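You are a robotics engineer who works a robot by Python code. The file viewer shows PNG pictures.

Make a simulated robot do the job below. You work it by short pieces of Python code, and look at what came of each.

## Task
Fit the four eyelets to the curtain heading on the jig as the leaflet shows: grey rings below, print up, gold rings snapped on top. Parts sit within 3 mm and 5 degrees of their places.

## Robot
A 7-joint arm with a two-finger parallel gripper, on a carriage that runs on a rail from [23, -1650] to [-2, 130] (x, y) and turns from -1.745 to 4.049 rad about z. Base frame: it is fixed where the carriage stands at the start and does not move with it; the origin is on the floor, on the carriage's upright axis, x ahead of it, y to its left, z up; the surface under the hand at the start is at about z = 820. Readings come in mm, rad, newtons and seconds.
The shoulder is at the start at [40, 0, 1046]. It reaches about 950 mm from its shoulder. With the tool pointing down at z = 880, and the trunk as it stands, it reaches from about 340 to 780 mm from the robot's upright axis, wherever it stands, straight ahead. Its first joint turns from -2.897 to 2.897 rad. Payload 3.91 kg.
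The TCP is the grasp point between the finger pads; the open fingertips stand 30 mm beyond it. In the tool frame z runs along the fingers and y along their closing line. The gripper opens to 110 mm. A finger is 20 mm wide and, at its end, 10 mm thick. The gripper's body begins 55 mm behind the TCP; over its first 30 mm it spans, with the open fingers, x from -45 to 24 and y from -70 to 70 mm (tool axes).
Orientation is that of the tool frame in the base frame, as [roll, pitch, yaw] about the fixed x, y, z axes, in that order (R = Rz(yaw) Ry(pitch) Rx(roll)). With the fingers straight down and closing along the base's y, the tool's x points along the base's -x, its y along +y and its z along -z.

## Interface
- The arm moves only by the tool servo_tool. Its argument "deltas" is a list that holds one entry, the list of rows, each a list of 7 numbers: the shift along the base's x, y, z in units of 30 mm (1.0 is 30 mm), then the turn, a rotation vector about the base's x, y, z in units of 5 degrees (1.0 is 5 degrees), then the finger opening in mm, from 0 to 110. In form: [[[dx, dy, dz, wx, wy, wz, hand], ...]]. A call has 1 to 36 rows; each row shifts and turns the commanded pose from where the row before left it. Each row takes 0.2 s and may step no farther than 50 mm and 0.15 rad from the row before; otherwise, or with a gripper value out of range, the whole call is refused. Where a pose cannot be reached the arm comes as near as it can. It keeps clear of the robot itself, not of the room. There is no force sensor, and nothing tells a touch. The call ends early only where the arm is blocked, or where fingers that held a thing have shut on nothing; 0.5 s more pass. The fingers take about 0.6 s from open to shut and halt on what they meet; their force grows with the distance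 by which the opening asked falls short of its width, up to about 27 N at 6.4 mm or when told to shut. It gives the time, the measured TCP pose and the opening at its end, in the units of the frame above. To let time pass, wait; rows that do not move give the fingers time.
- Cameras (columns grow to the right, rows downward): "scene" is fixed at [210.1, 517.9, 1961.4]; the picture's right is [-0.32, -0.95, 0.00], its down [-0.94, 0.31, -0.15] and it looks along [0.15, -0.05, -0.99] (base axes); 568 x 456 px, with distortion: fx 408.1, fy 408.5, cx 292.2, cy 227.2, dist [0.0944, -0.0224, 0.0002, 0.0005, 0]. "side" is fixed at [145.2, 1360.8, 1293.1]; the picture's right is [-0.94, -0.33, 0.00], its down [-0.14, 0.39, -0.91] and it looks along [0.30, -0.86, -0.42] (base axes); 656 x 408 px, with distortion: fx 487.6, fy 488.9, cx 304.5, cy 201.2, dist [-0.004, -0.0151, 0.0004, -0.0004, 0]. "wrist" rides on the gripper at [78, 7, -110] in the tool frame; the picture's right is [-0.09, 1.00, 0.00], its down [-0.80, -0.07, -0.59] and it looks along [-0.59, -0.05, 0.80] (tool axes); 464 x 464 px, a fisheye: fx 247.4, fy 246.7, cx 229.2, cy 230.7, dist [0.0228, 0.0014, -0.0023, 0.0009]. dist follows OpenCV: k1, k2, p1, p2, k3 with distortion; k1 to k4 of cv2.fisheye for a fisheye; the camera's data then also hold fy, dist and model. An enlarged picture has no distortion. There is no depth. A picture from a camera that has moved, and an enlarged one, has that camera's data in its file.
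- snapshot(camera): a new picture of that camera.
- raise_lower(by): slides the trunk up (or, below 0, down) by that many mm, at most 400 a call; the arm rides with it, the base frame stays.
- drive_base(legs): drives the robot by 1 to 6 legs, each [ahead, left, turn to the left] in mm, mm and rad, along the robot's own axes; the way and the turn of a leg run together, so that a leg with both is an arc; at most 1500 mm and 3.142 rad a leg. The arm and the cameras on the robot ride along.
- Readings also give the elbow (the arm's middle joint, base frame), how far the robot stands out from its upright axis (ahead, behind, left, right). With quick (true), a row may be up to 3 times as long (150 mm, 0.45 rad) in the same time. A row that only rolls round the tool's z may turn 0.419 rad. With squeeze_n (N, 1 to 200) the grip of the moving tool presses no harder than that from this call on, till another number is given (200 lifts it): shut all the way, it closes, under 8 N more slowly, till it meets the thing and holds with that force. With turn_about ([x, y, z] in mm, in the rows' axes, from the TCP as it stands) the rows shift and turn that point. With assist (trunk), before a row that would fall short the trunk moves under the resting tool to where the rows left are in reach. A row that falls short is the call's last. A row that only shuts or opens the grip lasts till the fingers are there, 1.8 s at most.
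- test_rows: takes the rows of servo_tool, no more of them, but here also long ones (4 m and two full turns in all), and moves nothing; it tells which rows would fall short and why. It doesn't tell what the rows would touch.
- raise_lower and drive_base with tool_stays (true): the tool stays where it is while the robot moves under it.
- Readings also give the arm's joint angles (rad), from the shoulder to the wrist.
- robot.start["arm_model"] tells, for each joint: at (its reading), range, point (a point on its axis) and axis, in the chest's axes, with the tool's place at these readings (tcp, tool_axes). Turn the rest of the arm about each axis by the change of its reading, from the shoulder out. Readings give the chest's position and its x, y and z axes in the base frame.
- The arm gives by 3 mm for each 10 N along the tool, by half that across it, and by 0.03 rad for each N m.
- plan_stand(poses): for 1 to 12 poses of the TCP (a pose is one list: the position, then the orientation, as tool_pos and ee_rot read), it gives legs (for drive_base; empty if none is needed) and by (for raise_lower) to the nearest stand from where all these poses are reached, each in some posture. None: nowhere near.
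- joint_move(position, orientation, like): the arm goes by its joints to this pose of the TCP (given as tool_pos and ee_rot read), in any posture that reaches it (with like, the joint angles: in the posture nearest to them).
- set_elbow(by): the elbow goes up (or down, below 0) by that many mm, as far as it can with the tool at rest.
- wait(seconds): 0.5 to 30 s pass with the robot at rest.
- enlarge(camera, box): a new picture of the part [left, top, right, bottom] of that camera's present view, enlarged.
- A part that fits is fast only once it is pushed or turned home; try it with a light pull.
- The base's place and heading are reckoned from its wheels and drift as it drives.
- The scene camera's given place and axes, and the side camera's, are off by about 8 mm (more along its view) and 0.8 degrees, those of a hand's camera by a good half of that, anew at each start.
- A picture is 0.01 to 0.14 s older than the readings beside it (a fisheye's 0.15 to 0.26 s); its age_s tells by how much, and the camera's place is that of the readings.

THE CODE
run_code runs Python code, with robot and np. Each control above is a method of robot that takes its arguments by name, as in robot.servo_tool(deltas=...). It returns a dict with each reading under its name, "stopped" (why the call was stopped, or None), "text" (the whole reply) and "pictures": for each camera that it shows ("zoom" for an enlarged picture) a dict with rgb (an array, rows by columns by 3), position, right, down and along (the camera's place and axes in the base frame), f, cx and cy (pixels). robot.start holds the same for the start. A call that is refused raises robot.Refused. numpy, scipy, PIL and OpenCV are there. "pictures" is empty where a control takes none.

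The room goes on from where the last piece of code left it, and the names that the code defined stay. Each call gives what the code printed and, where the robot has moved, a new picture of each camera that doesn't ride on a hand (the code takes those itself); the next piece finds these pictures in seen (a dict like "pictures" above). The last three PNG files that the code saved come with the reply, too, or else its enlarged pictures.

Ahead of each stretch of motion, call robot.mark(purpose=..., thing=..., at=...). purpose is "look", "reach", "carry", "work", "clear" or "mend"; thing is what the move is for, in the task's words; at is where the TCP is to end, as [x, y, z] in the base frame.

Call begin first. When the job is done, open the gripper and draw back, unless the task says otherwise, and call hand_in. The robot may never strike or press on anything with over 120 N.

Request:
begin()

```text
The code runs in /workdir/runs/start0.
t: 0.0
tool_pos: [462.2, -47.3, 1166.0]
ee_rot: [3.141, -0.001, 3.14]
finger_gap: 109.8
joint angles: [0.157, 0.077, 0.049, 1.737, -0.003, 1.326, -0.106]
elbow: [106.8, -7.3, 1421.7]
trunk travel left (down, up): [-491.0, 99.0]
robot x, y, heading: [-0.8, 0.3, -0.002]
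stands out: [508.0, 209.0, 341.0, 1862.0]
chest position: [0.5, 1.1, 1044.8]
chest axes: [[1.0, 0.0, 0.0], [0.0, 1.0, 0.0], [0.0, 0.0, 1.0]]
at 0 s; pictures: scene, side
```

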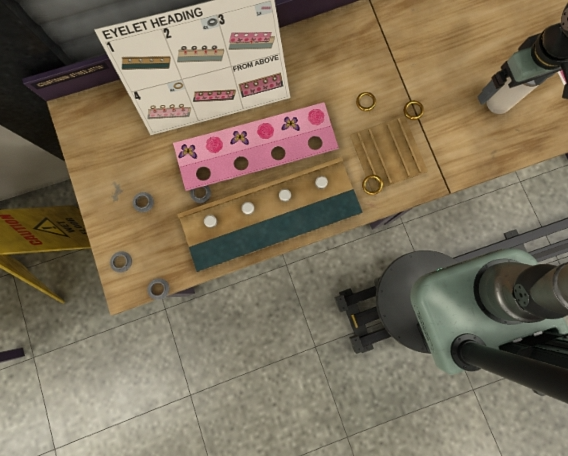

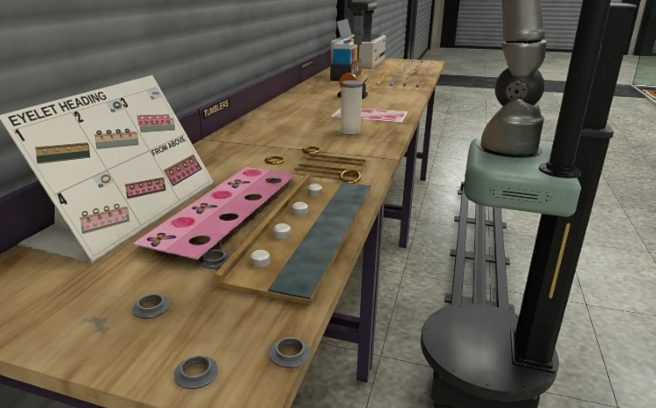

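```python
print(robot.start.keys())
print(robot.start['text'])
print(robot.start['arm_model'])
for k,v in robot.start['pictures'].items():
    print(k,{a:b for a,b in v.items() if a!='rgb'})
from PIL import Image
r=robot.enlarge(camera='scene',box=[90,0,300,140]); print(r['text']); z=r['pictures']['zoom']; print(z['rgb'].shape, {a:b for a,b in z.items() if a!='rgb'})
r=robot.enlarge(camera='side',box=[0,70,220,270])
r=robot.enlarge(camera='scene',box=[160,80,440,290])
```

```text
dict_keys(['stopped', 'text', 't', 'tool_pos', 'ee_rot', 'finger_gap', 'joint angles', 'elbow', 'trunk travel left (down, up)', 'robot x, y, heading', 'stands out', 'chest position', 'chest axes', 'pictures', 'arm_model'])
t: 0.0
tool_pos: [462.2, -47.3, 1166.0]
ee_rot: [3.141, -0.001, 3.14]
finger_gap: 109.8
joint angles: [0.157, 0.077, 0.049, 1.737, -0.003, 1.326, -0.106]
elbow: [106.8, -7.3, 1421.7]
trunk travel left (down, up): [-491.0, 99.0]
robot x, y, heading: [-0.8, 0.3, -0.002]
stands out: [508.0, 209.0, 341.0, 1862.0]
chest position: [0.5, 1.1, 1044.8]
chest axes: [[1.0, 0.0, 0.0], [0.0, 1.0, 0.0], [0.0, 0.0, 1.0]]
{'at': [0.15708, 0.07749, 0.04922, 1.73713, -0.00401, 1.32715, -0.10716], 'range': [[-2.86234, 2.86234], [-1.46608, 2.05949], [-2.56563, 2.56563], [0.03491, 2.56563], [-2.86234, 2.86234], [-2.00713, 2.00713], [-3.00197, 3.00197]], 'point': [[40.0, 0.0, -160.0], [40.0, 0.0, 0.0], [48.7, -1.4, 113.7], [106.5, -8.7, 375.9], [226.7, -21.7, 384.8], [462.9, -47.1, 325.8], [462.9, -47.1, 255.8]], 'axis': [[0.0, 0.0, -1.0], [0.1564, 0.9877, 0.0], [0.0764, -0.0121, 0.997], [0.1078, 0.9942, 0.0038], [0.9649, -0.1037, -0.2413], [0.1069, 0.9943, 0.0], [0.0, 0.0, -1.0]], 'slides': [False, False, False, False, False, False, False], 'tcp': [462.9, -47.1, 120.8], 'tool_axes': [[-1.0, -0.0001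, 0.0], [-0.0001, 1.0, 0.0], [0.0, 0.0, -1.0]]}
scene {'position': array([ 210.1,  517.9, 1961.4]), 'right': array([-0.3171, -0.9484,  0.    ]), 'down': array([-0.9371,  0.3134, -0.1537]), 'along': array([ 0.1458, -0.0487, -0.9881]), 'f': 408.1, 'cx': 292.2, 'cy': 227.2, 'fy': 408.5, 'dist': array([ 0.0944, -0.0224,  0.0002,  0.0005,  0.    ]), 'model': 'radial', 'age_s': 0.042}
wrist {'position': array([ 384.5,  -40.2, 1275.5]), 'right': array([ 0.0885,  0.996 , -0.    ]), 'down': array([ 0.8013, -0.0712,  0.594 ]), 'along': array([ 0.5917, -0.0527, -0.8044]), 'f': 247.4, 'cx': 229.2, 'cy': 230.7, 'fy': 246.7, 'dist': array([ 0.0228,  0.0014, -0.0023,  0.0009]), 'model': 'fisheye', 'age_s': 0.227}
side {'position': array([ 145.2, 1360.8, 1293.1]), 'right': array([-0.9444, -0.3288,  0.    ]), 'down': array([-0.1367,  0.3928, -0.9094]), 'along': array([ 0.299 , -0.8589, -0.4159]), 'f': 487.6, 'cx': 304.5, 'cy': 201.2, 'fy': 488.9, 'dist': array([-0.004 , -0.0151,  0.0004, -0.0004,  0.    ]), 'model': 'radial', 'age_s': 0.029}
2.77 times; it has an f, cx and cy of its own
(453, 568, 3) {'position': array([ 210.1,  517.9, 1961.4]), 'right': array([-0.3171, -0.9484,  0.    ]), 'down': array([-0.9371,  0.3134, -0.1537]), 'along': array([ 0.1458, -0.0487, -0.9881]), 'f': 1129.2, 'cx': 546.4, 'cy': 621.5, 'age_s': 0.042}
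at 0 s; pictures: 002_zoom.png, 003_zoom.png, 004_zoom.png
```

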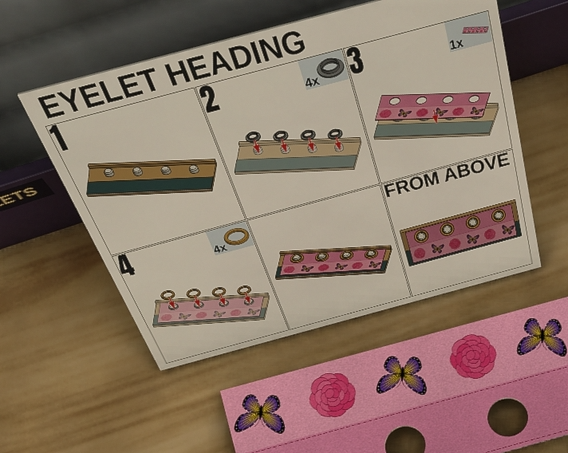

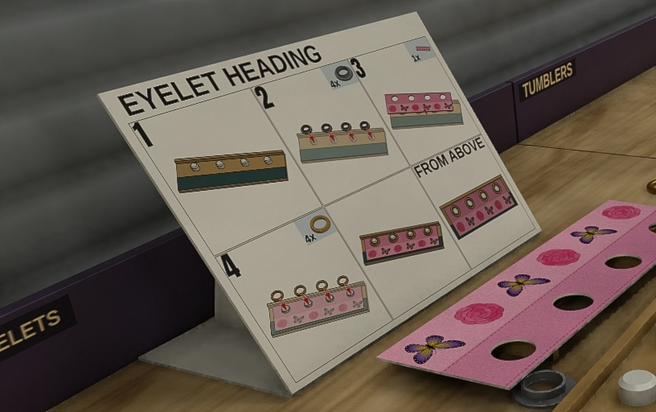

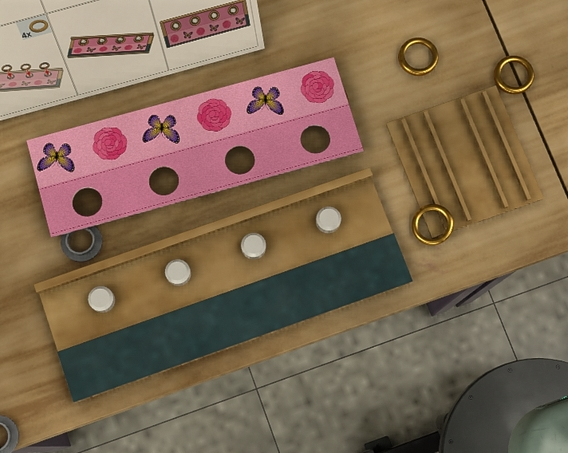

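```python
r=robot.enlarge(camera='scene',box=[165,8,245,72])
r=robot.enlarge(camera='scene',box=[215,0,295,64])
r=robot.enlarge(camera='scene',box=[215,50,295,114])
```

```text
at 0 s; pictures: 005_zoom.png, 006_zoom.png, 007_zoom.png
```

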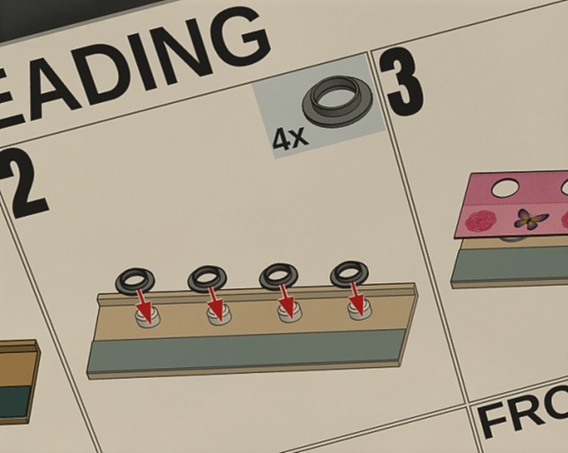

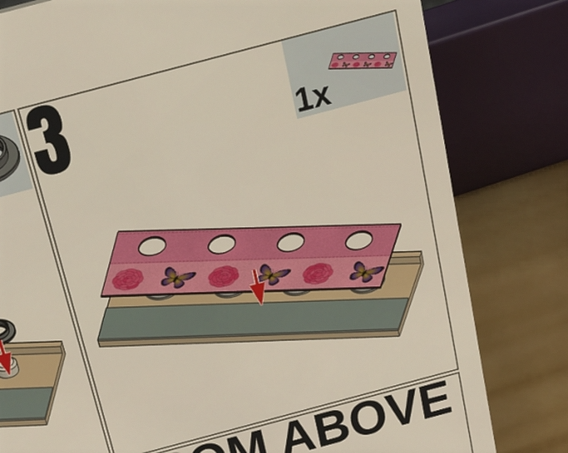

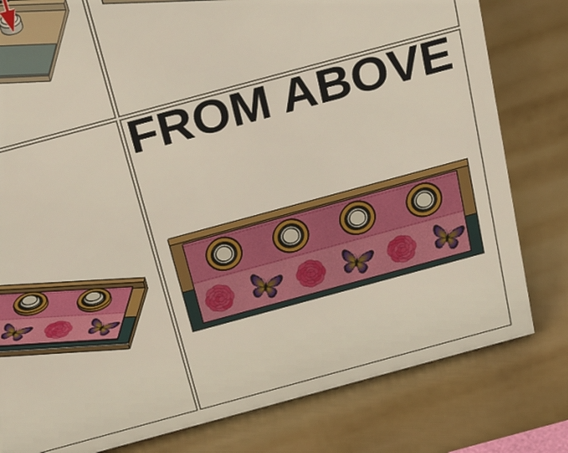

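```python
r=robot.enlarge(camera='side',box=[125,205,255,285])
r=robot.enlarge(camera='side',box=[240,130,380,215])
r=robot.enlarge(camera='side',box=[120,280,330,405])
```

```text
at 0 s; pictures: 008_zoom.png, 009_zoom.png, 010_zoom.png
```

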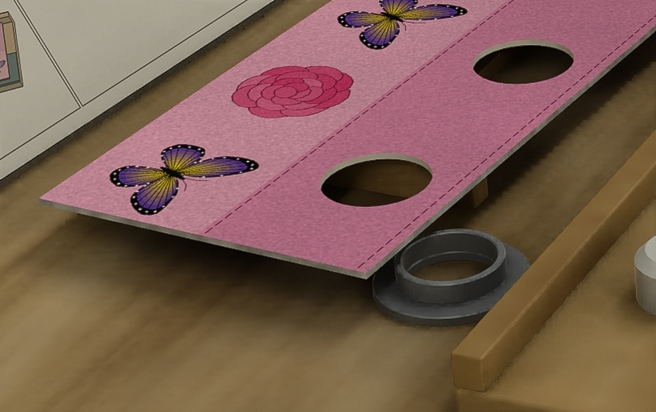

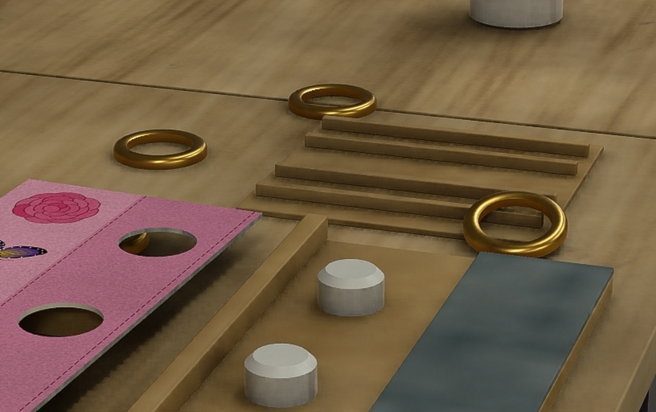

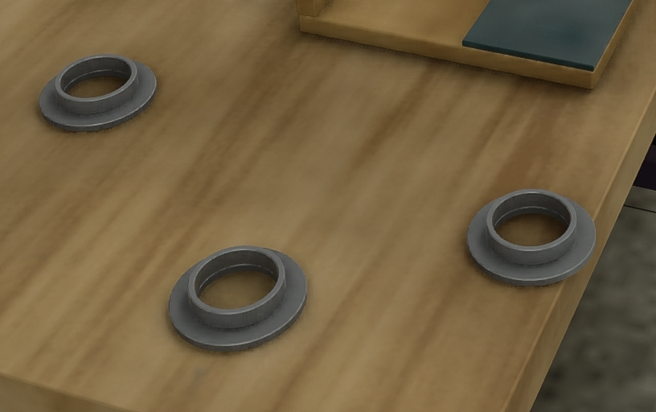

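```python
r=robot.enlarge(camera='scene',box=[340,85,440,205])
r=robot.enlarge(camera='scene',box=[130,70,220,135])
r=robot.enlarge(camera='scene',box=[165,135,260,235])
```

```text
at 0 s; pictures: 011_zoom.png, 012_zoom.png, 013_zoom.png
```

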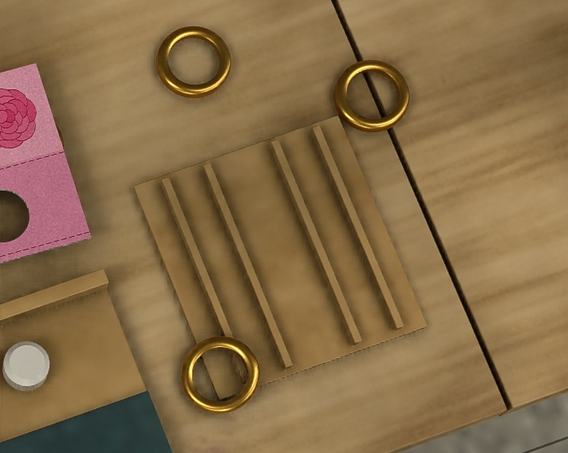

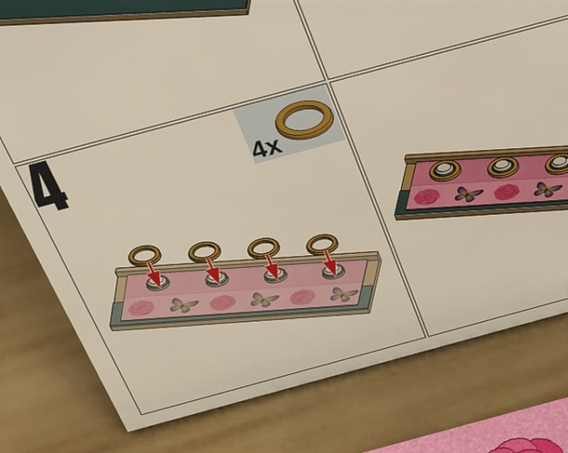

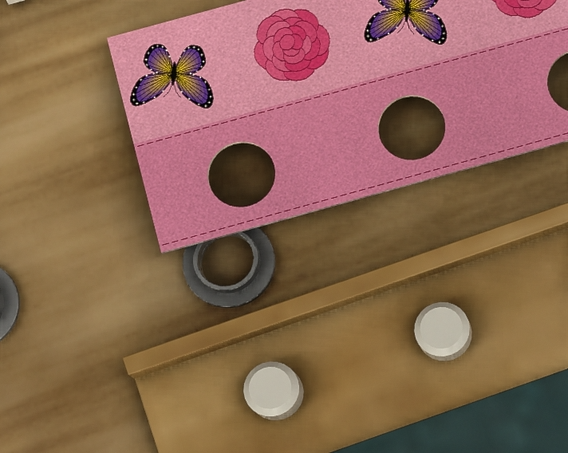

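```python
r=robot.snapshot(camera='wrist'); Image.fromarray(r['pictures']['wrist']['rgb']).resize((928,928),Image.LANCZOS).save('w0.png')
r=robot.enlarge(camera='wrist',box=[340,150,464,300]); Image.fromarray(r['pictures']['zoom']['rgb']).resize((928,928),Image.LANCZOS).save('w1.png'); print(r['text'],{a:b for a,b in r['pictures']['zoom'].items() if a!='rgb'})
```

```text
2.00 times; it has an f, cx and cy of its own {'position': array([ 384.5,  -40.2, 1275.5]), 'right': array([ 0.0885,  0.996 , -0.    ]), 'down': array([ 0.8013, -0.0712,  0.594 ]), 'along': array([ 0.5917, -0.0527, -0.8044]), 'f': 494.3, 'cx': -236.4, 'cy': 250.2, 'age_s': 0.227}
at 0 s; pictures: w0.png, w1.png
```

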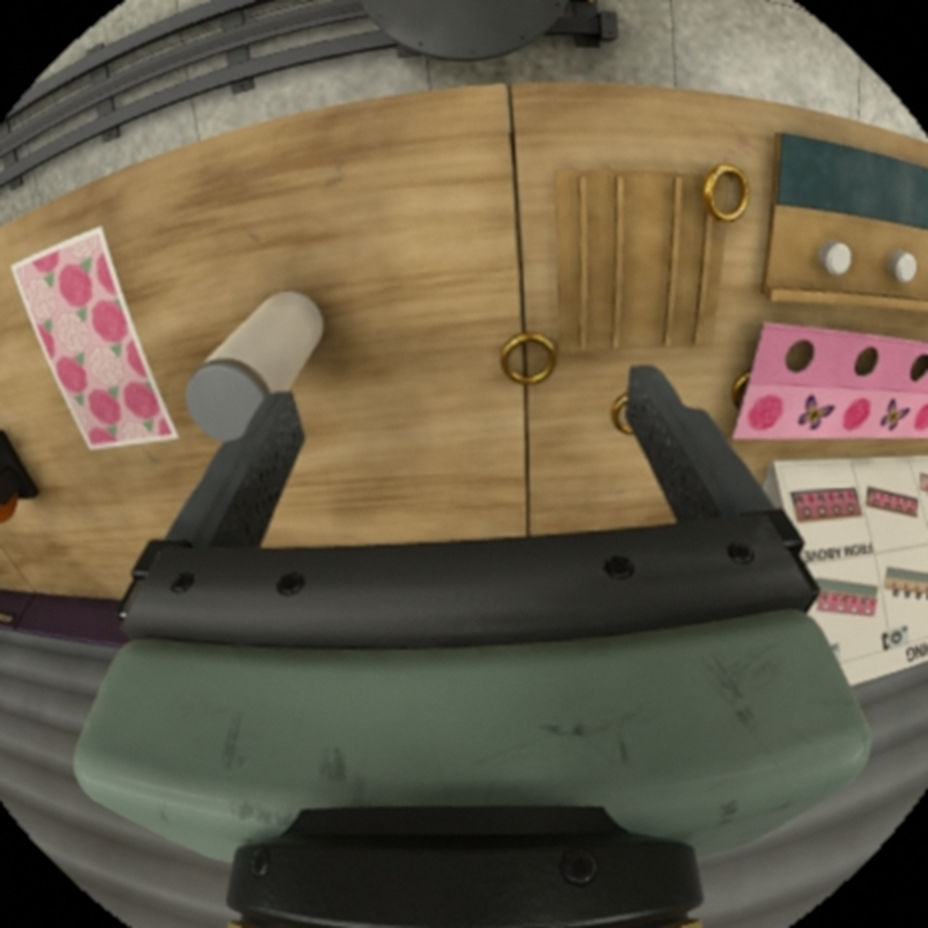

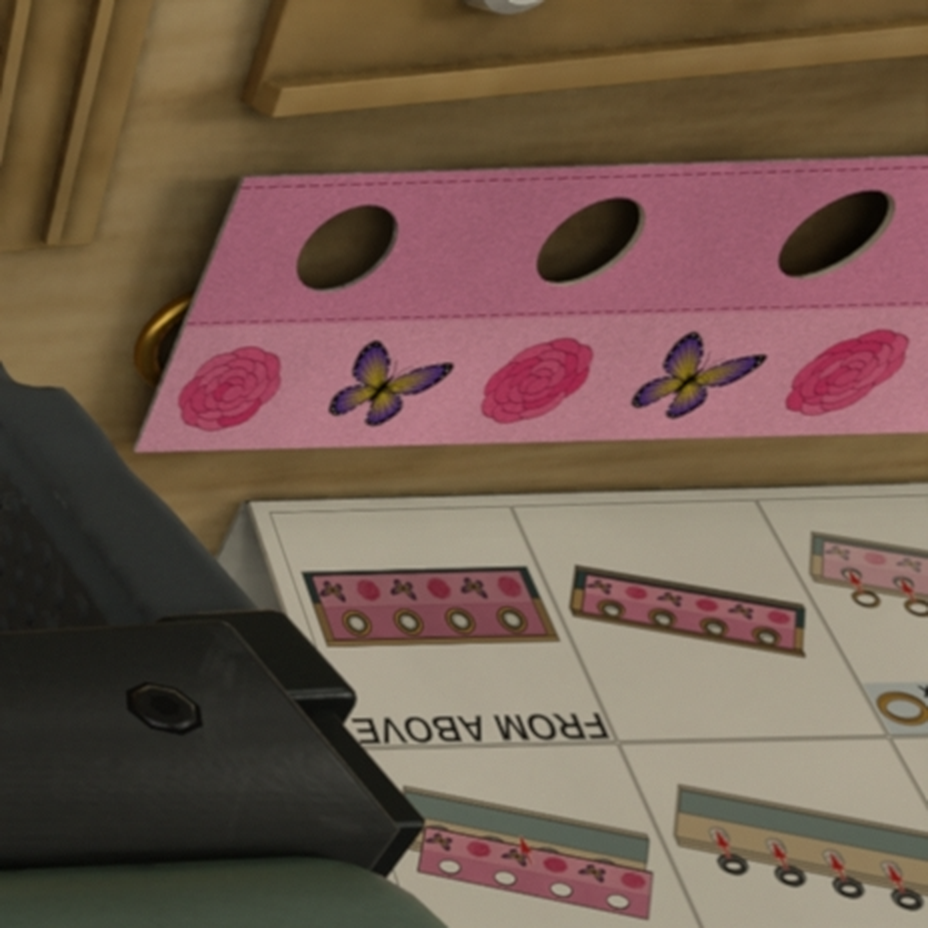

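```python
import cv2, numpy as np
from scipy.spatial.transform import Rotation as Rot
from scipy.optimize import least_squares
np.set_printoptions(precision=2,suppress=True,linewidth=160)
def camR(p):
    M=np.stack([p['right'],p['down'],p['along']],1)
    u,s,vt=np.linalg.svd(M); return u@vt
def ray(p,uv):
    uv=np.atleast_2d(np.array(uv,float))
    K=np.array([[p['f'],0,p['cx']],[0,p.get('fy',p['f']),p['cy']],[0,0,1]])
    if p.get('model')=='fisheye':
        n=cv2.fisheye.undistortPoints(uv.reshape(-1,1,2),K,np.array(p['dist'])).reshape(-1,2)
    elif 'dist' in p:
        n=cv2.undistortPoints(uv.reshape(-1,1,2),K,np.array(p['dist'])).reshape(-1,2)
    else:
        n=(uv-[p['cx'],p['cy']])/[K[0,0],K[1,1]]
    d=np.c_[n,np.ones(len(n))]@camR(p).T
    return d/np.linalg.norm(d,axis=1,keepdims=True)
def onz(p,uv,z):
    d=ray(p,uv); t=(z-p['position'][2])/d[:,2]
    return p['position']+d*t[:,None]
def proj(p,X):
    X=np.atleast_2d(np.array(X,float))
    c=(X-p['position'])@camR(p)
    K=np.array([[p['f'],0,p['cx']],[0,p.get('fy',p['f']),p['cy']],[0,0,1]])
    if p.get('model')=='fisheye':
        return cv2.fisheye.projectPoints(c.reshape(-1,1,3),np.zeros(3),np.zeros(3),K,np.array(p['dist']))[0].reshape(-1,2)
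    if 'dist' in p:
        return cv2.projectPoints(c,np.zeros(3),np.zeros(3),K,np.array(p['dist']))[0].reshape(-1,2)
    return c[:,:2]/c[:,2:]*[K[0,0],K[1,1]]+[p['cx'],p['cy']]
def tri(obs):
    A=np.zeros((3,3));b=np.zeros(3)
    for p,uv in obs:
        d=ray(p,uv)[0]; M=np.eye(3)-np.outer(d,d); A+=M;b+=M@p['position']
    X=np.linalg.solve(A,b)
    e=[np.linalg.norm(np.cross(X-p['position'],ray(p,uv)[0])) for p,uv in obs]
    return X,np.array(e)
S=robot.start['pictures']['scene'];D=robot.start['pictures']['side'];W0=robot.start['pictures']['wrist']
pts={'peg1':((210,221),(260,255)),'peg2':((248,208),(282,227)),'peg3':((285,195),(300,205)),'peg4':((321,182),(315,187)),
'g1':((143,201),(151,302)),'g2':((121,261),(195,367)),'g3':((158,288),(290,348)),'g4':((201,194),(214,256)),
'o1':((366,101),(275,160)),'o2':((414,109),(311,150)),'o3':((372,185),(350,176)),
'hA':((173,142),(133,243)),'hB':((185,190),(198,259)),'hC':((339,149),(296,173)),'hD':((325,102),(246,167))}
for k,(a,b) in pts.items(): print(k,*tri([(S,a),(D,b)]))
def zoom(cam,P,X,half):
    uv=proj(P,X)[0]; h,w=P['rgb'].shape[:2]
    hx=half; hy=half*h/w
    l=int(round(np.clip(uv[0]-hx,0,w-2*hx))); t=int(round(np.clip(uv[1]-hy,0,h-2*hy)))
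    return robot.enlarge(camera=cam,box=[l,t,int(l+2*hx),int(t+2*hy)])['pictures']['zoom']
```

```text
peg1 [466.3  674.07 841.95] [2.3 2.3]
peg2 [467.83 563.16 843.3 ] [2.31 2.31]
peg3 [469.83 453.31 842.85] [1.64 1.64]
peg4 [472.08 344.92 842.08] [0.38 0.38]
g1 [583.74 837.41 824.65] [2.13 2.13]
g2 [441.82 938.57 823.99] [3.98 3.98]
g3 [337.47 862.73 823.82] [2.45 2.45]
g4 [555.11 679.12 824.43] [4.68 4.68]
o1 [664.12 135.71 816.9 ] [2.34 2.34]
o2 [595.98  11.73 815.08] [2.13 2.13]
o3 [421.14 207.73 825.4 ] [0.23 0.23]
hA [716.17 706.66 838.03] [0.15 0.15]
hB [571.89 714.68 836.49] [0. 0.]
hC [548.89 264.26 837.91] [1.13 1.13]
hD [695.89 254.99 833.1 ] [0.16 0.16]
at 0 s; pictures: none, as the robot has not moved
```

```python
import time
def mosaic(cam,P,box,scale=6,tile=None):
    # stitch enlarged tiles into one pinhole picture
    h,w=P['rgb'].shape[:2]
    tw,th=int(w/scale),int(h/scale)
    f=P['f']*scale
    cs=np.array([[x,y] for x in np.linspace(box[0],box[2],5) for y in np.linspace(box[1],box[3],5)])
    c=ray(P,cs)@camR(P); n=c[:,:2]/c[:,2:]*f
    lo=np.floor(n.min(0));hi=np.ceil(n.max(0)); Wd,Hd=(hi-lo).astype(int)
    acc=np.zeros((Hd,Wd,3),np.float32);wt=np.zeros((Hd,Wd),np.float32)
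    nx=max(1,int(np.ceil((box[2]-box[0]-tw)/(tw*0.85)))+1); ny=max(1,int(np.ceil((box[3]-box[1]-th)/(th*0.85)))+1)
    for l in np.linspace(box[0],max(box[0],box[2]-tw),nx):
        for t in np.linspace(box[1],max(box[1],box[3]-th),ny):
            z=robot.enlarge(camera=cam,box=[int(l),int(t),min(w,int(l)+tw),min(h,int(t)+th)])['pictures']['zoom']
            s=f/z['f']; A=np.array([[s,0,-z['cx']*s-lo[0]],[0,s,-z['cy']*s-lo[1]]])
            hh,ww=z['rgb'].shape[:2]
            m=np.outer(np.minimum(np.arange(hh),np.arange(hh)[::-1]).clip(0,30),np.minimum(np.arange(ww),np.arange(ww)[::-1]).clip(0,30)).astype(np.float32)
            mm=cv2.warpAffine(m,A,(Wd,Hd)); acc+=cv2.warpAffine(z['rgb'].astype(np.float32),A,(Wd,Hd),borderMode=cv2.BORDER_REPLICATE)*mm[...,None]; wt+=mm
    out={k:np.array(z[k]) for k in ('position','right','down','along')}
    out.update(f=f,cx=-lo[0],cy=-lo[1],rgb=(acc/np.maximum(wt,1e-6)[...,None]).clip(0,255).astype(np.uint8))
    return out
t0=time.time()
SM=mosaic('scene',S,[95,80,440,315]); print(SM['rgb'].shape,time.time()-t0)
DM=mosaic('side',D,[120,135,385,400]); print(DM['rgb'].shape,time.time()-t0)
Image.fromarray(SM['rgb']).save('SM.png');Image.fromarray(DM['rgb']).save('DM.png')
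```

```text
(1397, 2037, 3) 15.036700010299683
(1589, 1593, 3) 26.66707491874695
at 0 s; pictures: DM.png
```

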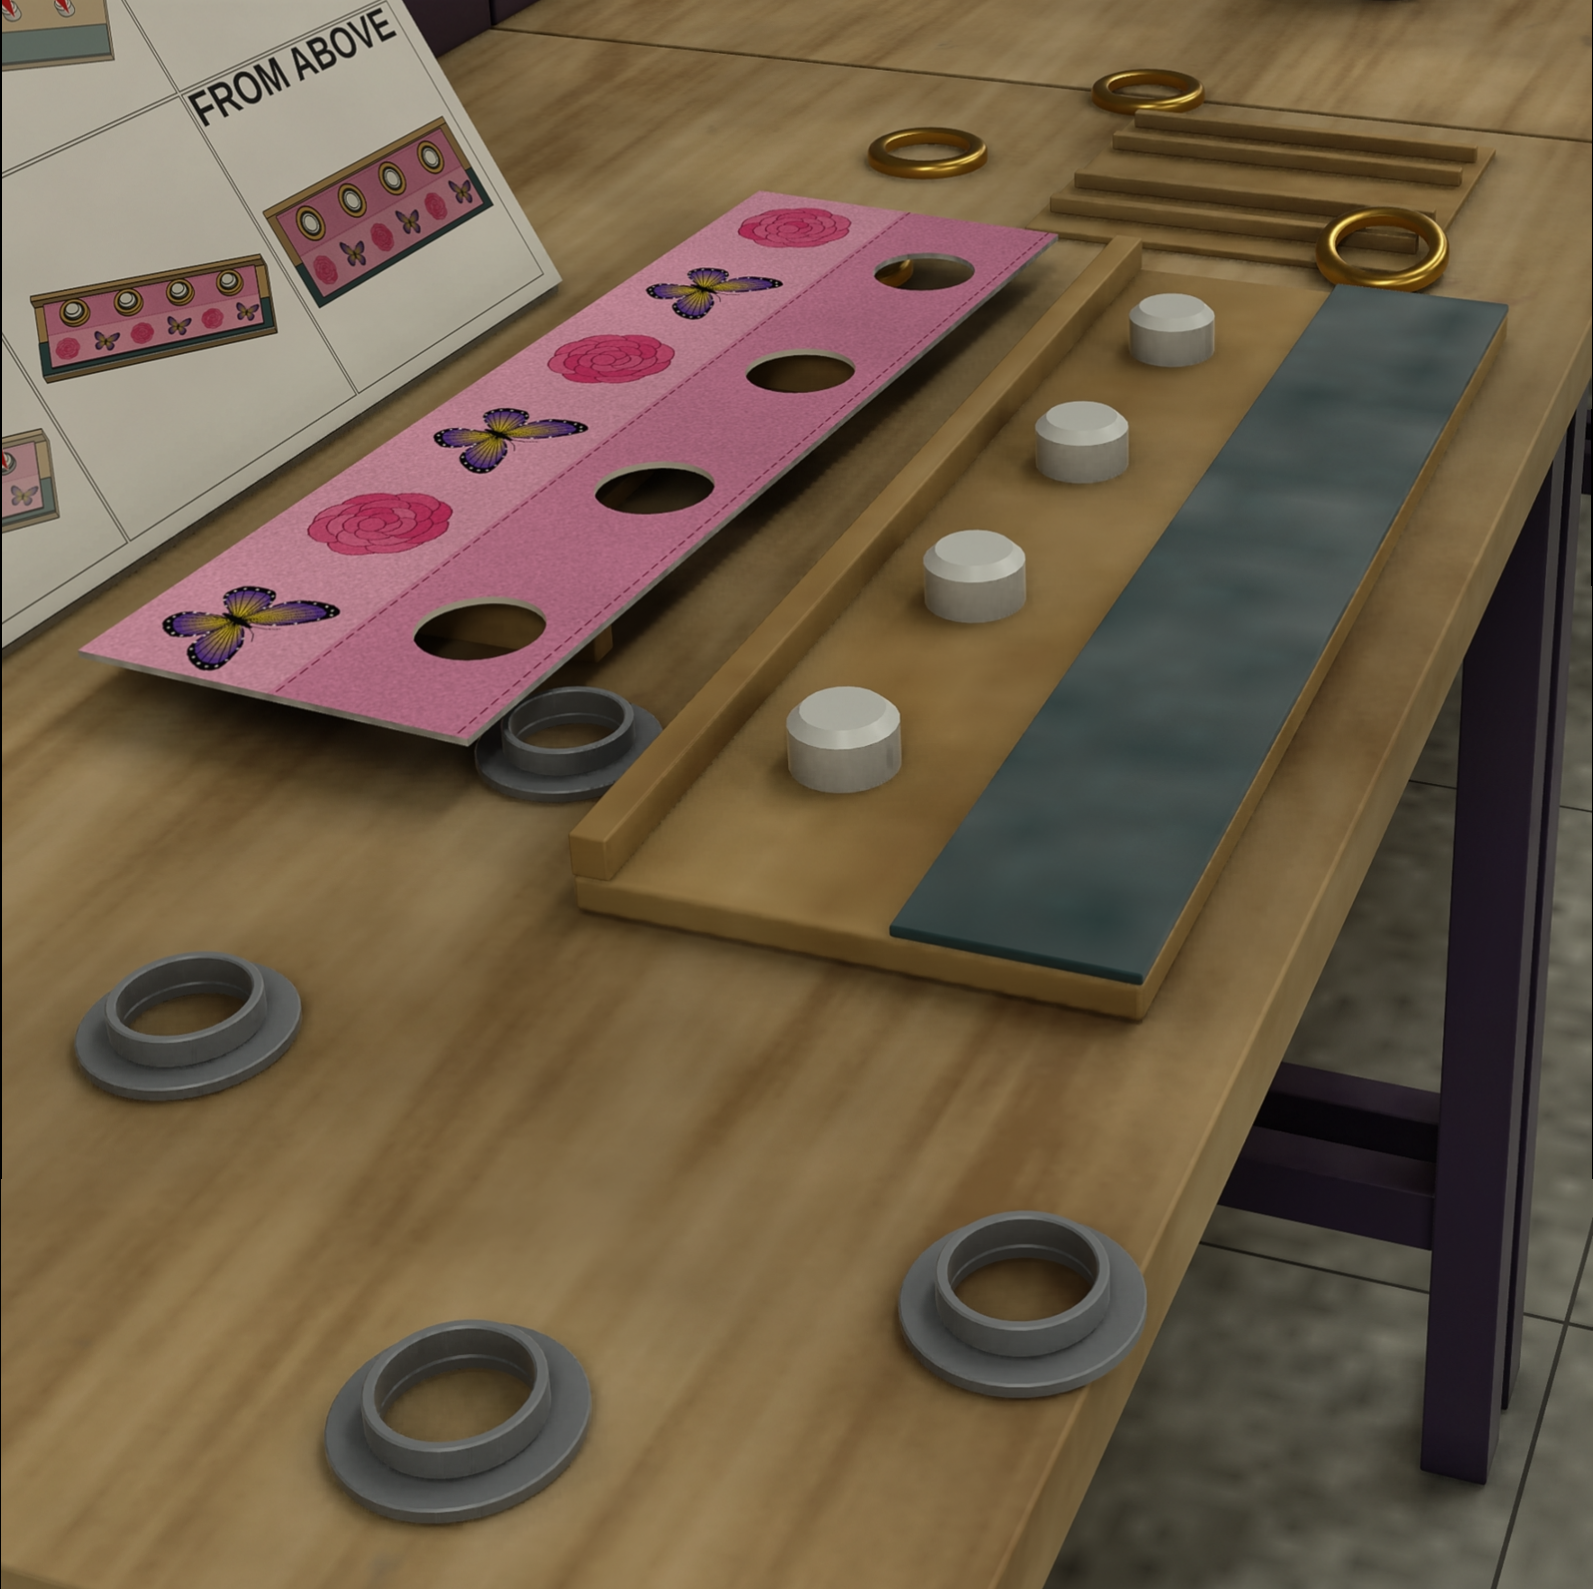

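```python
Image.fromarray(SM['rgb'][300:1397,0:1100]).save('a.png');Image.fromarray(SM['rgb'][0:1000,1000:2037]).save('b.png')
```

```text
at 0 s; pictures: a.png, b.png
```

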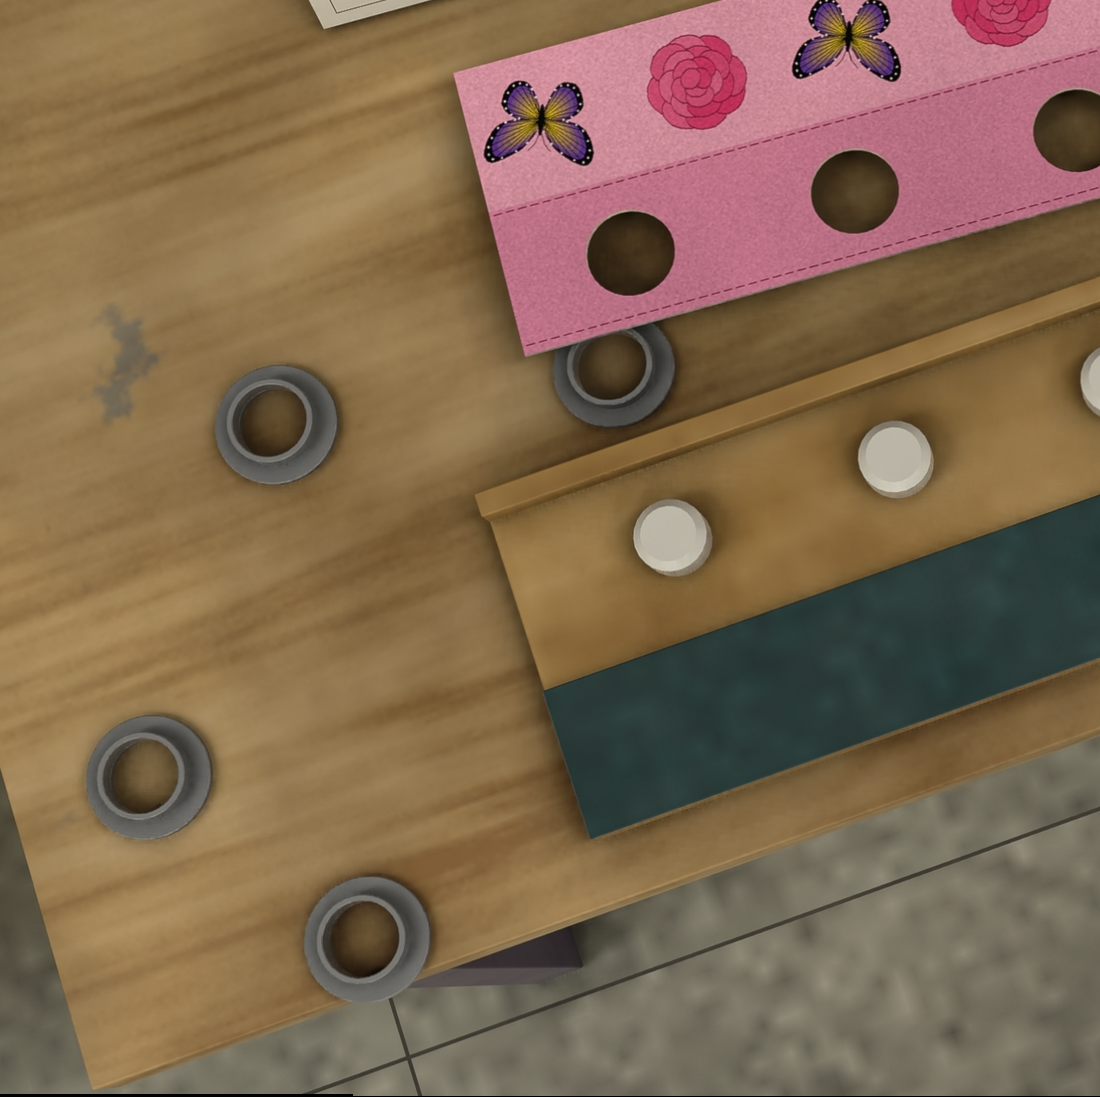

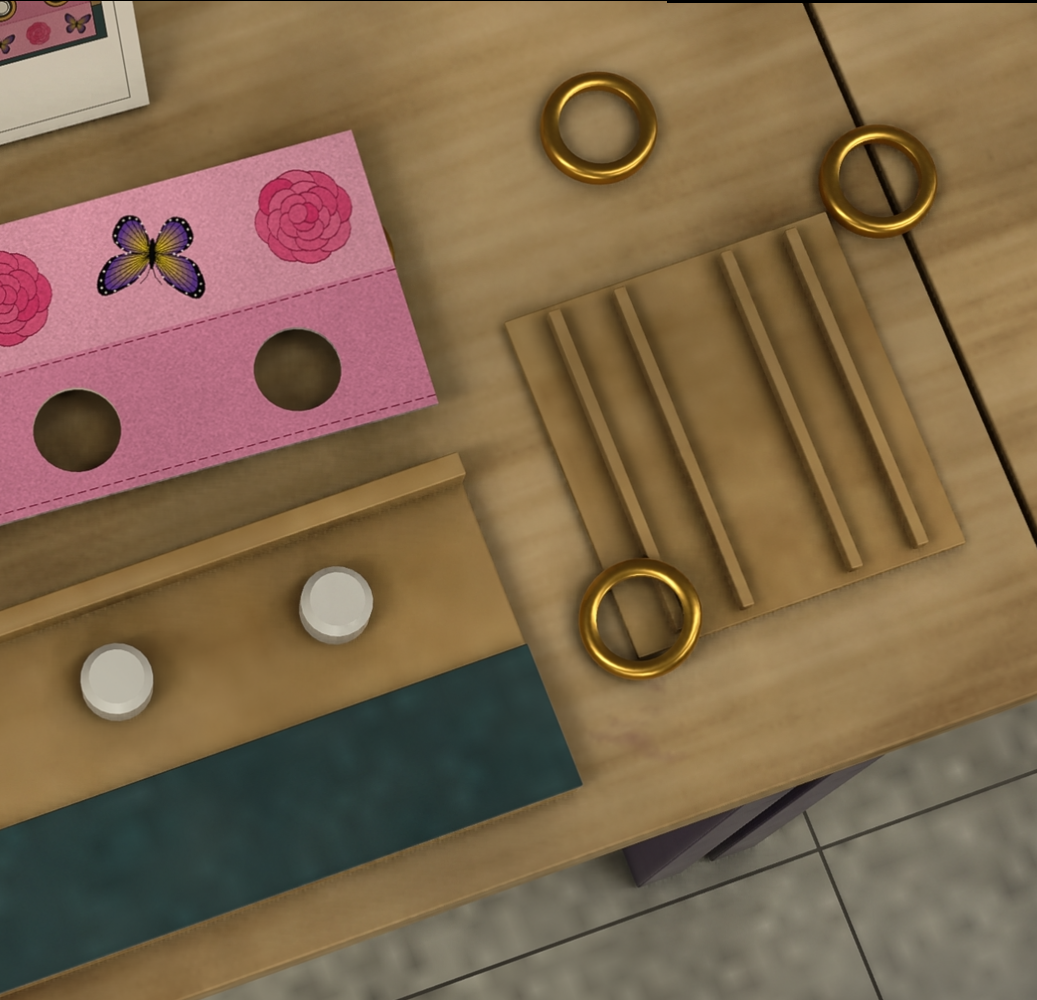

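```python
def mosaicW(box,f=1000,tile=90):
    P=robot.snapshot(camera='wrist')['pictures']['wrist']
    cs=np.array([[x,y] for x in np.linspace(box[0],box[2],5) for y in np.linspace(box[1],box[3],5)])
    c=ray(P,cs)@camR(P); n=c[:,:2]/c[:,2:]*f
    lo=np.floor(n.min(0));hi=np.ceil(n.max(0)); Wd,Hd=(hi-lo).astype(int)
    acc=np.zeros((Hd,Wd,3),np.float32);wt=np.zeros((Hd,Wd),np.float32)
    nx=max(1,int(np.ceil((box[2]-box[0]-tile)/(tile*0.88)))+1); ny=max(1,int(np.ceil((box[3]-box[1]-tile)/(tile*0.88)))+1)
    for l in np.linspace(box[0],max(box[0],box[2]-tile),nx):
        for t in np.linspace(box[1],max(box[1],box[3]-tile),ny):
            z=robot.enlarge(camera='wrist',box=[int(l),int(t),min(464,int(l)+tile),min(464,int(t)+tile)])['pictures']['zoom']
            s=f/z['f']; A=np.array([[s,0,-z['cx']*s-lo[0]],[0,s,-z['cy']*s-lo[1]]])
            hh,ww=z['rgb'].shape[:2]
            m=np.outer(np.minimum(np.arange(hh),np.arange(hh)[::-1]).clip(0,30),np.minimum(np.arange(ww),np.arange(ww)[::-1]).clip(0,30)).astype(np.float32)
            mm=cv2.warpAffine(m,A,(Wd,Hd)); acc+=cv2.warpAffine(z['rgb'].astype(np.float32),A,(Wd,Hd),borderMode=cv2.BORDER_REPLICATE)*mm[...,None]; wt+=mm
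    out={k:np.array(z[k]) for k in ('position','right','down','along')}
    out.update(f=f,cx=-lo[0],cy=-lo[1],rgb=(acc/np.maximum(wt,1e-6)[...,None]).clip(0,255).astype(np.uint8))
    return out
WM0=mosaicW([240,60,462,235],f=800); print(WM0['rgb'].shape)
Image.fromarray(WM0['rgb']).save('a.png')
WF0=mosaicW([70,170,400,290],f=900); print(WF0['rgb'].shape)
im=(255*(WF0['rgb']/255.)**0.6).astype(np.uint8)
Image.fromarray(im).save('b.png')
```

```text
(1038, 1350, 3)
(529, 1433, 3)
at 0 s; pictures: a.png, b.png
```

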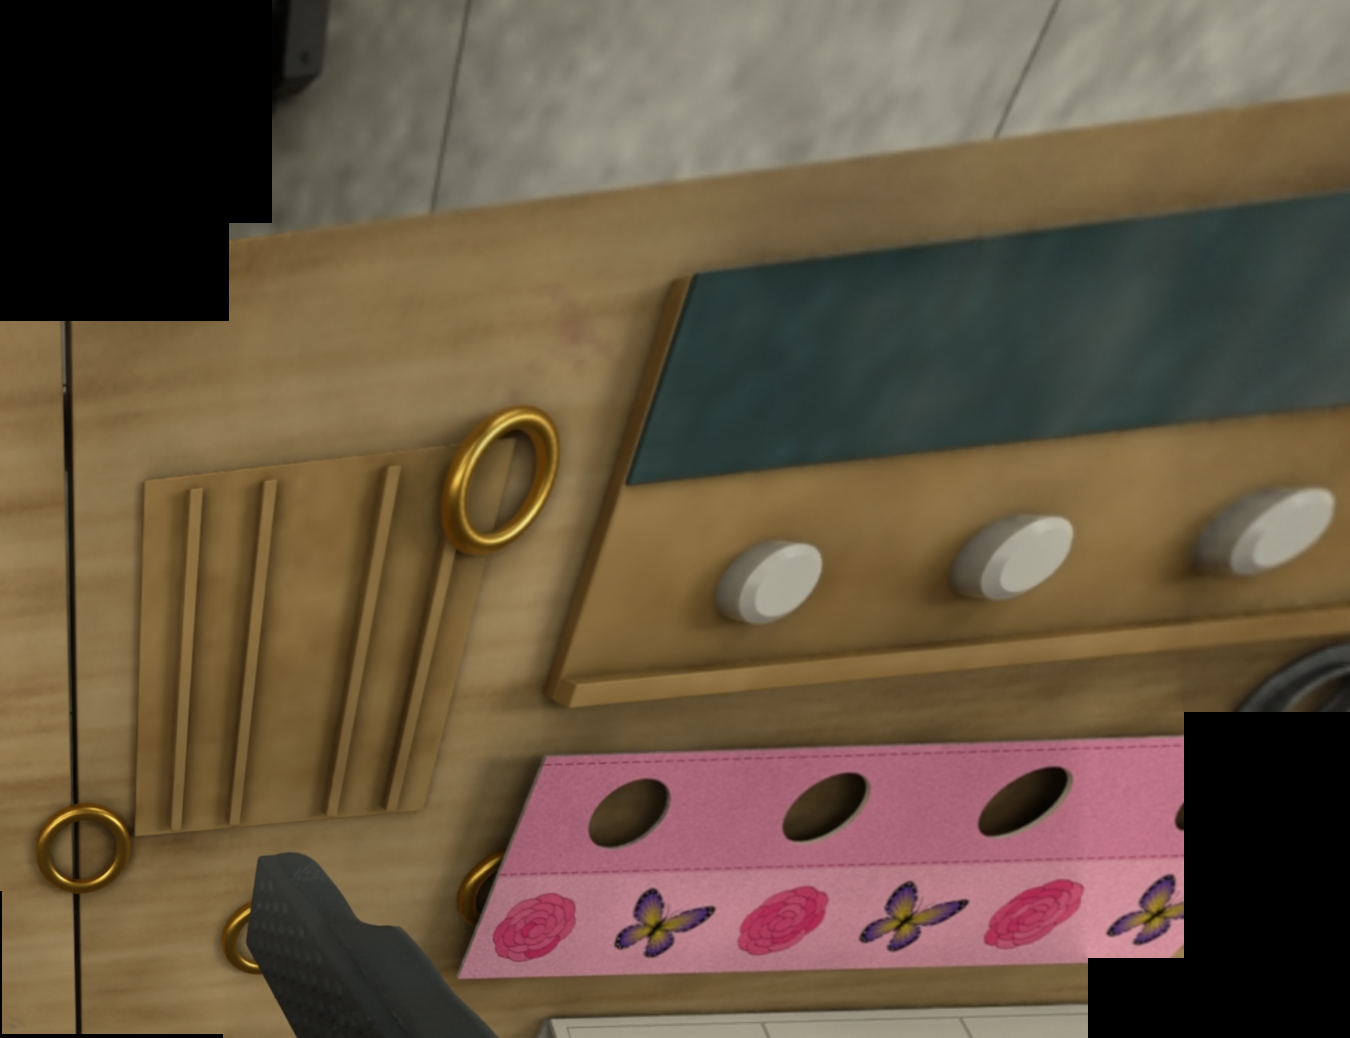

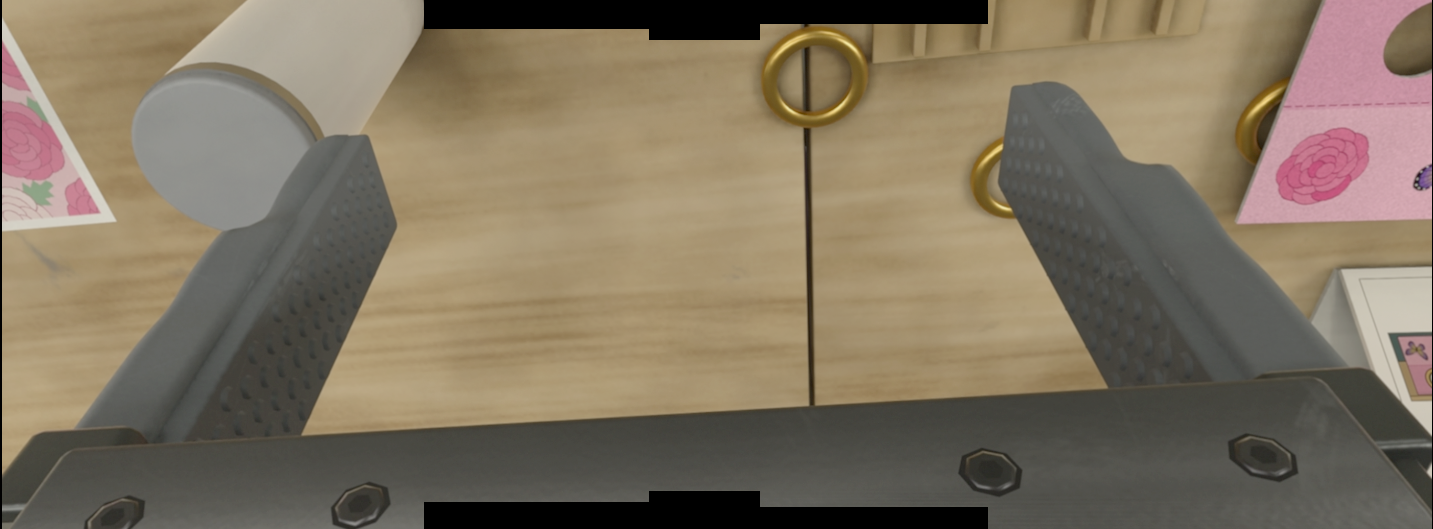

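```python
def Rof(rpy): return Rot.from_euler('xyz',rpy).as_matrix()
st=robot.start; R0=Rof(st['ee_rot']); P0=np.array(st['tool_pos'])
tips=np.array([[10,-54.9,30],[-10,-54.9,30],[10,54.9,30],[-10,54.9,30]])
print(proj(WF0,tips@R0.T+P0))
camT=R0.T@(WF0['position']-P0); camRT=R0.T@camR(WF0); print(camT,'\n',np.round(camRT,4).tolist())
A=lambda x,y:(x,y+300); B=lambda x,y:(x+1000,y)
OBS={
'hA':{'S':A(454,73),'D':(79,651)},
'hB':{'S':A(526,356),'D':(468,740)},
'hC':{'S':B(438,402),'D':(1058,234),'W0':(546,756)},
'hD':{'S':B(352,130),'D':(759,191),'W0':(461,978)},
'bf1':{'S':A(541.5,120),'D':(236,621)},
'bf2':{'S':A(849,37),'D':(497,435),'W0':(903,921)},
'bf3':{'S':B(152,254),'D':(701,289),'W0':(655,928)},
'ho1':{'S':A(631,252.5),'D':(480,628)},
'ho2':{'S':A(855,191),'D':(655,487),'W0':(1025,802)},
'ho3':{'S':B(77,430),'D':(801,371),'W0':(826,807.5)},
'ho4':{'S':B(297.5,369.5),'D':(925,272),'W0':(629.5,813)},
'p1':{'S':A(670,535),'D':(844,707)},
'p2':{'S':A(894,455),'D':(975,546.5),'W0':(1287,528)},
'p3':{'S':B(117,677),'D':(1082,415.5),'W0':(1034,556)},
'p4':{'S':B(337,600),'D':(1172,305.5),'W0':(785,582)},
'mA':{'S':A(544,690),'D':(890,928)},
'mB':{'S':A(590,838),'D':(1141,976)},
'mC':{'S':B(582,784),'D':(1508,305),'W0':(698,274)},
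'mD':{'S':B(527,644),'D':(1338,284),'W0':(630,485)},
'fA':{'S':A(475,494),'D':(570,833)},
'fD':{'S':B(458,453),'D':(1117,235),'W0':(567,707)},
'rk1':{'S':B(505,323),'W0':(424,810)},
'rk2':{'S':B(825,212),'W0':(136,835)},
'rk3':{'S':B(965,542),'D':(1495,150),'W0':(146,481)},
'o1':{'S':B(598.5,127.5),'D':(927.5,152.5)},
'o2':{'S':B(878.5,180.5),'D':(1148,91.5),'W0':(84,848)},
'o3':{'S':B(641,618.5),'D':(1382,250),'W0':(501,481)},
'g1':{'S':A(269.5,420.5),'D':(186,996)},
'g2':{'S':A(141,775.5),'D':(456.5,1384.5)},
'g3':{'S':A(361,939),'D':(1023,1269.5)},
'g4':{'S':A(609,364),'D':(568,720)},
'lfA':{'S':A(324,28)},
'lfB':{'S':B(149,104),'D':(561,280)},
}
CAM={'S':SM,'D':DM,'W0':WM0}
def adj(p,d):
    q=dict(p); R=Rot.from_rotvec(d[3:6]).as_matrix()@camR(p)
    q['position']=p['position']+d[:3]; q['right'],q['down'],q['along']=R.T; return q
def adjW(p,d,Rt):   # correction given in tool frame
    return adj(p,np.r_[Rt@d[:3],Rt@d[3:6]])
names=[k for k in OBS if len(OBS[k])>1]
X0=np.array([tri([(CAM[c],uv) for c,uv in OBS[k].items()])[0] for k in names])
tipuv=np.array([(367,136),(397,225),(1012,87),(1000,183)])
groups=[['hA','hB','hC','hD','bf1','bf2','bf3','ho1','ho2','ho3','ho4'],['p1','p2','p3','p4'],['mA','mB','mC','mD'],['g1','g2','g3','g4'],['o1','o2'],['fA','fD'],['rk1','rk2','rk3']]
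def res(x):
    C={'S':adj(SM,x[:6]),'D':adj(DM,x[6:12]),'W0':adjW(WM0,x[12:18],R0)}
    X=x[18:].reshape(-1,3); r=[]
    for k,Xi in zip(names,X):
        for c,uv in OBS[k].items(): r+=list((proj(C[c],Xi)[0]-uv)/1.0)
    r+=list(x[0:3]/6)+list(x[3:6]/0.009)+list(x[6:9]/6)+list(x[9:12]/0.009)+list(x[12:15]/3)+list(x[15:18]/0.005)
    r+=list(((proj(adjW(WF0,x[12:18],R0),tips@R0.T+P0)-tipuv)/4).ravel())
    for g in groups:
        z=np.array([X[names.index(k),2] for k in g]); r+=list((z-z.mean())/0.2)
    return np.array(r)
s=least_squares(res,np.r_[np.zeros(18),X0.ravel()],x_scale='jac',loss='soft_l1')
x=s.x; print(s.cost)
for i in range(3): print(x[6*i:6*i+3],np.degrees(x[6*i+3:6*i+6]))
PT=dict(zip(names,x[18:].reshape(-1,3)))
for k in names: print(k,PT[k])
print(proj(adjW(WF0,x[12:18],R0),tips@R0.T+P0)-tipuv)
xS,xD,xW=x[:6],x[6:12],x[12:18]
```

```text
[[ 360.41  127.25]
 [ 392.61  223.36]
 [1005.43   75.96]
 [ 991.47  179.24]]
[  77.82    7.04 -109.42] 
 [[-0.087, -0.8008, -0.5926], [0.9962, -0.0696, -0.0522], [0.0006, -0.5949, 0.8038]]
29.361075080294356
[-0.21  1.07 -1.12] [ 0.03 -0.26 -0.58]
[ 0.51  0.14 -1.01] [-0.15 -0.23 -0.03]
[-0.01 -1.69  0.15] [-0.13  0.42 -0.19]
hA [720.34 703.72 838.47]
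hB [575.68 711.45 838.44]
hC [552.22 262.43 838.49]
hD [696.4  255.17 838.52]
bf1 [684.49 670.95 838.48]
bf2 [676.78 518.81 838.41]
bf3 [669.03 367.34 838.42]
ho1 [607.65 649.68 838.49]
ho2 [601.61 540.11 838.66]
ho3 [595.69 430.46 838.51]
ho4 [589.66 320.73 838.48]
p1 [470.35 671.31 847.25]
p2 [471.7 561.5 847.2]
p3 [472.87 452.23 847.25]
p4 [474.31 342.36 847.16]
mA [422.45 750.71 831.49]
mB [350.39 750.12 831.61]
mC [356.35 261.84 831.63]
mD [428.23 262.61 831.66]
fA [519.05 751.83 841.87]
fD [525.17 262.71 841.71]
rk1 [585.75 213.73 819.32]
rk2 [587.69  44.56 819.29]
rk3 [408.85  42.48 819.25]
o1 [665.78 134.31 819.4 ]
o2 [594.25  13.47 819.41]
o3 [422.91 205.99 826.67]
g1 [588.34 836.55 828.46]
g2 [446.08 938.7  828.42]
g3 [341.09 863.4  828.41]
g4 [562.07 676.8  828.43]
lfB [749.66 341.25 821.76]
[[-0.03 -2.99]
 [ 1.2   4.29]
 [ 0.43 -3.77]
 [-2.17  3.29]]
at 0 s; pictures: none, as the robot has not moved
```

```python
SMc=adj(SM,xS);DMc=adj(DM,xD)
def circ(c,r,n=(0,0,1),N=90):
    n=np.array(n,float);n/=np.linalg.norm(n);a=np.cross([0,1,0],n);a/=np.linalg.norm(a);b=np.cross(n,a)
    t=np.linspace(0,2*np.pi,N,endpoint=False)
    return np.array(c)+r*(np.outer(np.cos(t),a)+np.outer(np.sin(t),b))
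def overlay(p,curves,center,half,scale=3,gamma=0.8,cols=[(255,0,0),(0,255,0),(0,200,255),(255,255,0),(255,0,255),(255,255,255)]):
    c=proj(p,center)[0]; l,t=c-half
    M=np.array([[scale,0,-l*scale],[0,scale,-t*scale]]); n=int(2*half*scale)
    im=cv2.warpAffine(p['rgb'],M,(n,n),flags=cv2.INTER_CUBIC); im=(255*(im/255.)**gamma).astype(np.uint8)
    for i,cv in enumerate(curves):
        for u in (proj(p,cv)-[l,t])*scale:
            if abs(u).max()<1e4: cv2.circle(im,(int(round(u[0]*16)),int(round(u[1]*16))),16,cols[i%len(cols)],-1,cv2.LINE_AA,4)
    return im
ez=np.array([0,0,1.])
def greyM(c,n=ez): return [circ(c,20,n),circ(c,17.3,n),circ(c-n*9.5,20,n),circ(c-n*9.5,28.5,n),circ(c-n*12.5,28.5,n)]
def pegM(c): return [circ(c,13.3),circ(c-ez*4,16.5),circ(c-ez*19,16.5)]
def holeM(c): return [circ(c,21),circ(c-ez*2,21)]
ims=[overlay(DMc,greyM(PT['g3']),PT['g3']-ez*5,140,2.5),overlay(DMc,pegM(PT['p1']),PT['p1']-ez*9,87.5,4)]
ims2=[overlay(DMc,holeM(PT['ho1']),PT['ho1'],87.5,4),overlay(SMc,[circ(PT['o1'],28.5),circ(PT['o1'],20)],PT['o1'],70,5)]
Image.fromarray(np.vstack([np.hstack(ims),np.hstack(ims2)])).save('a.png')
Image.fromarray(np.hstack([overlay(DMc,[],PT['o1'],70,5),overlay(DMc,[],PT['o3'],70,5)])).save('b.png')
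```

```text
at 0 s; pictures: a.png, b.png
```

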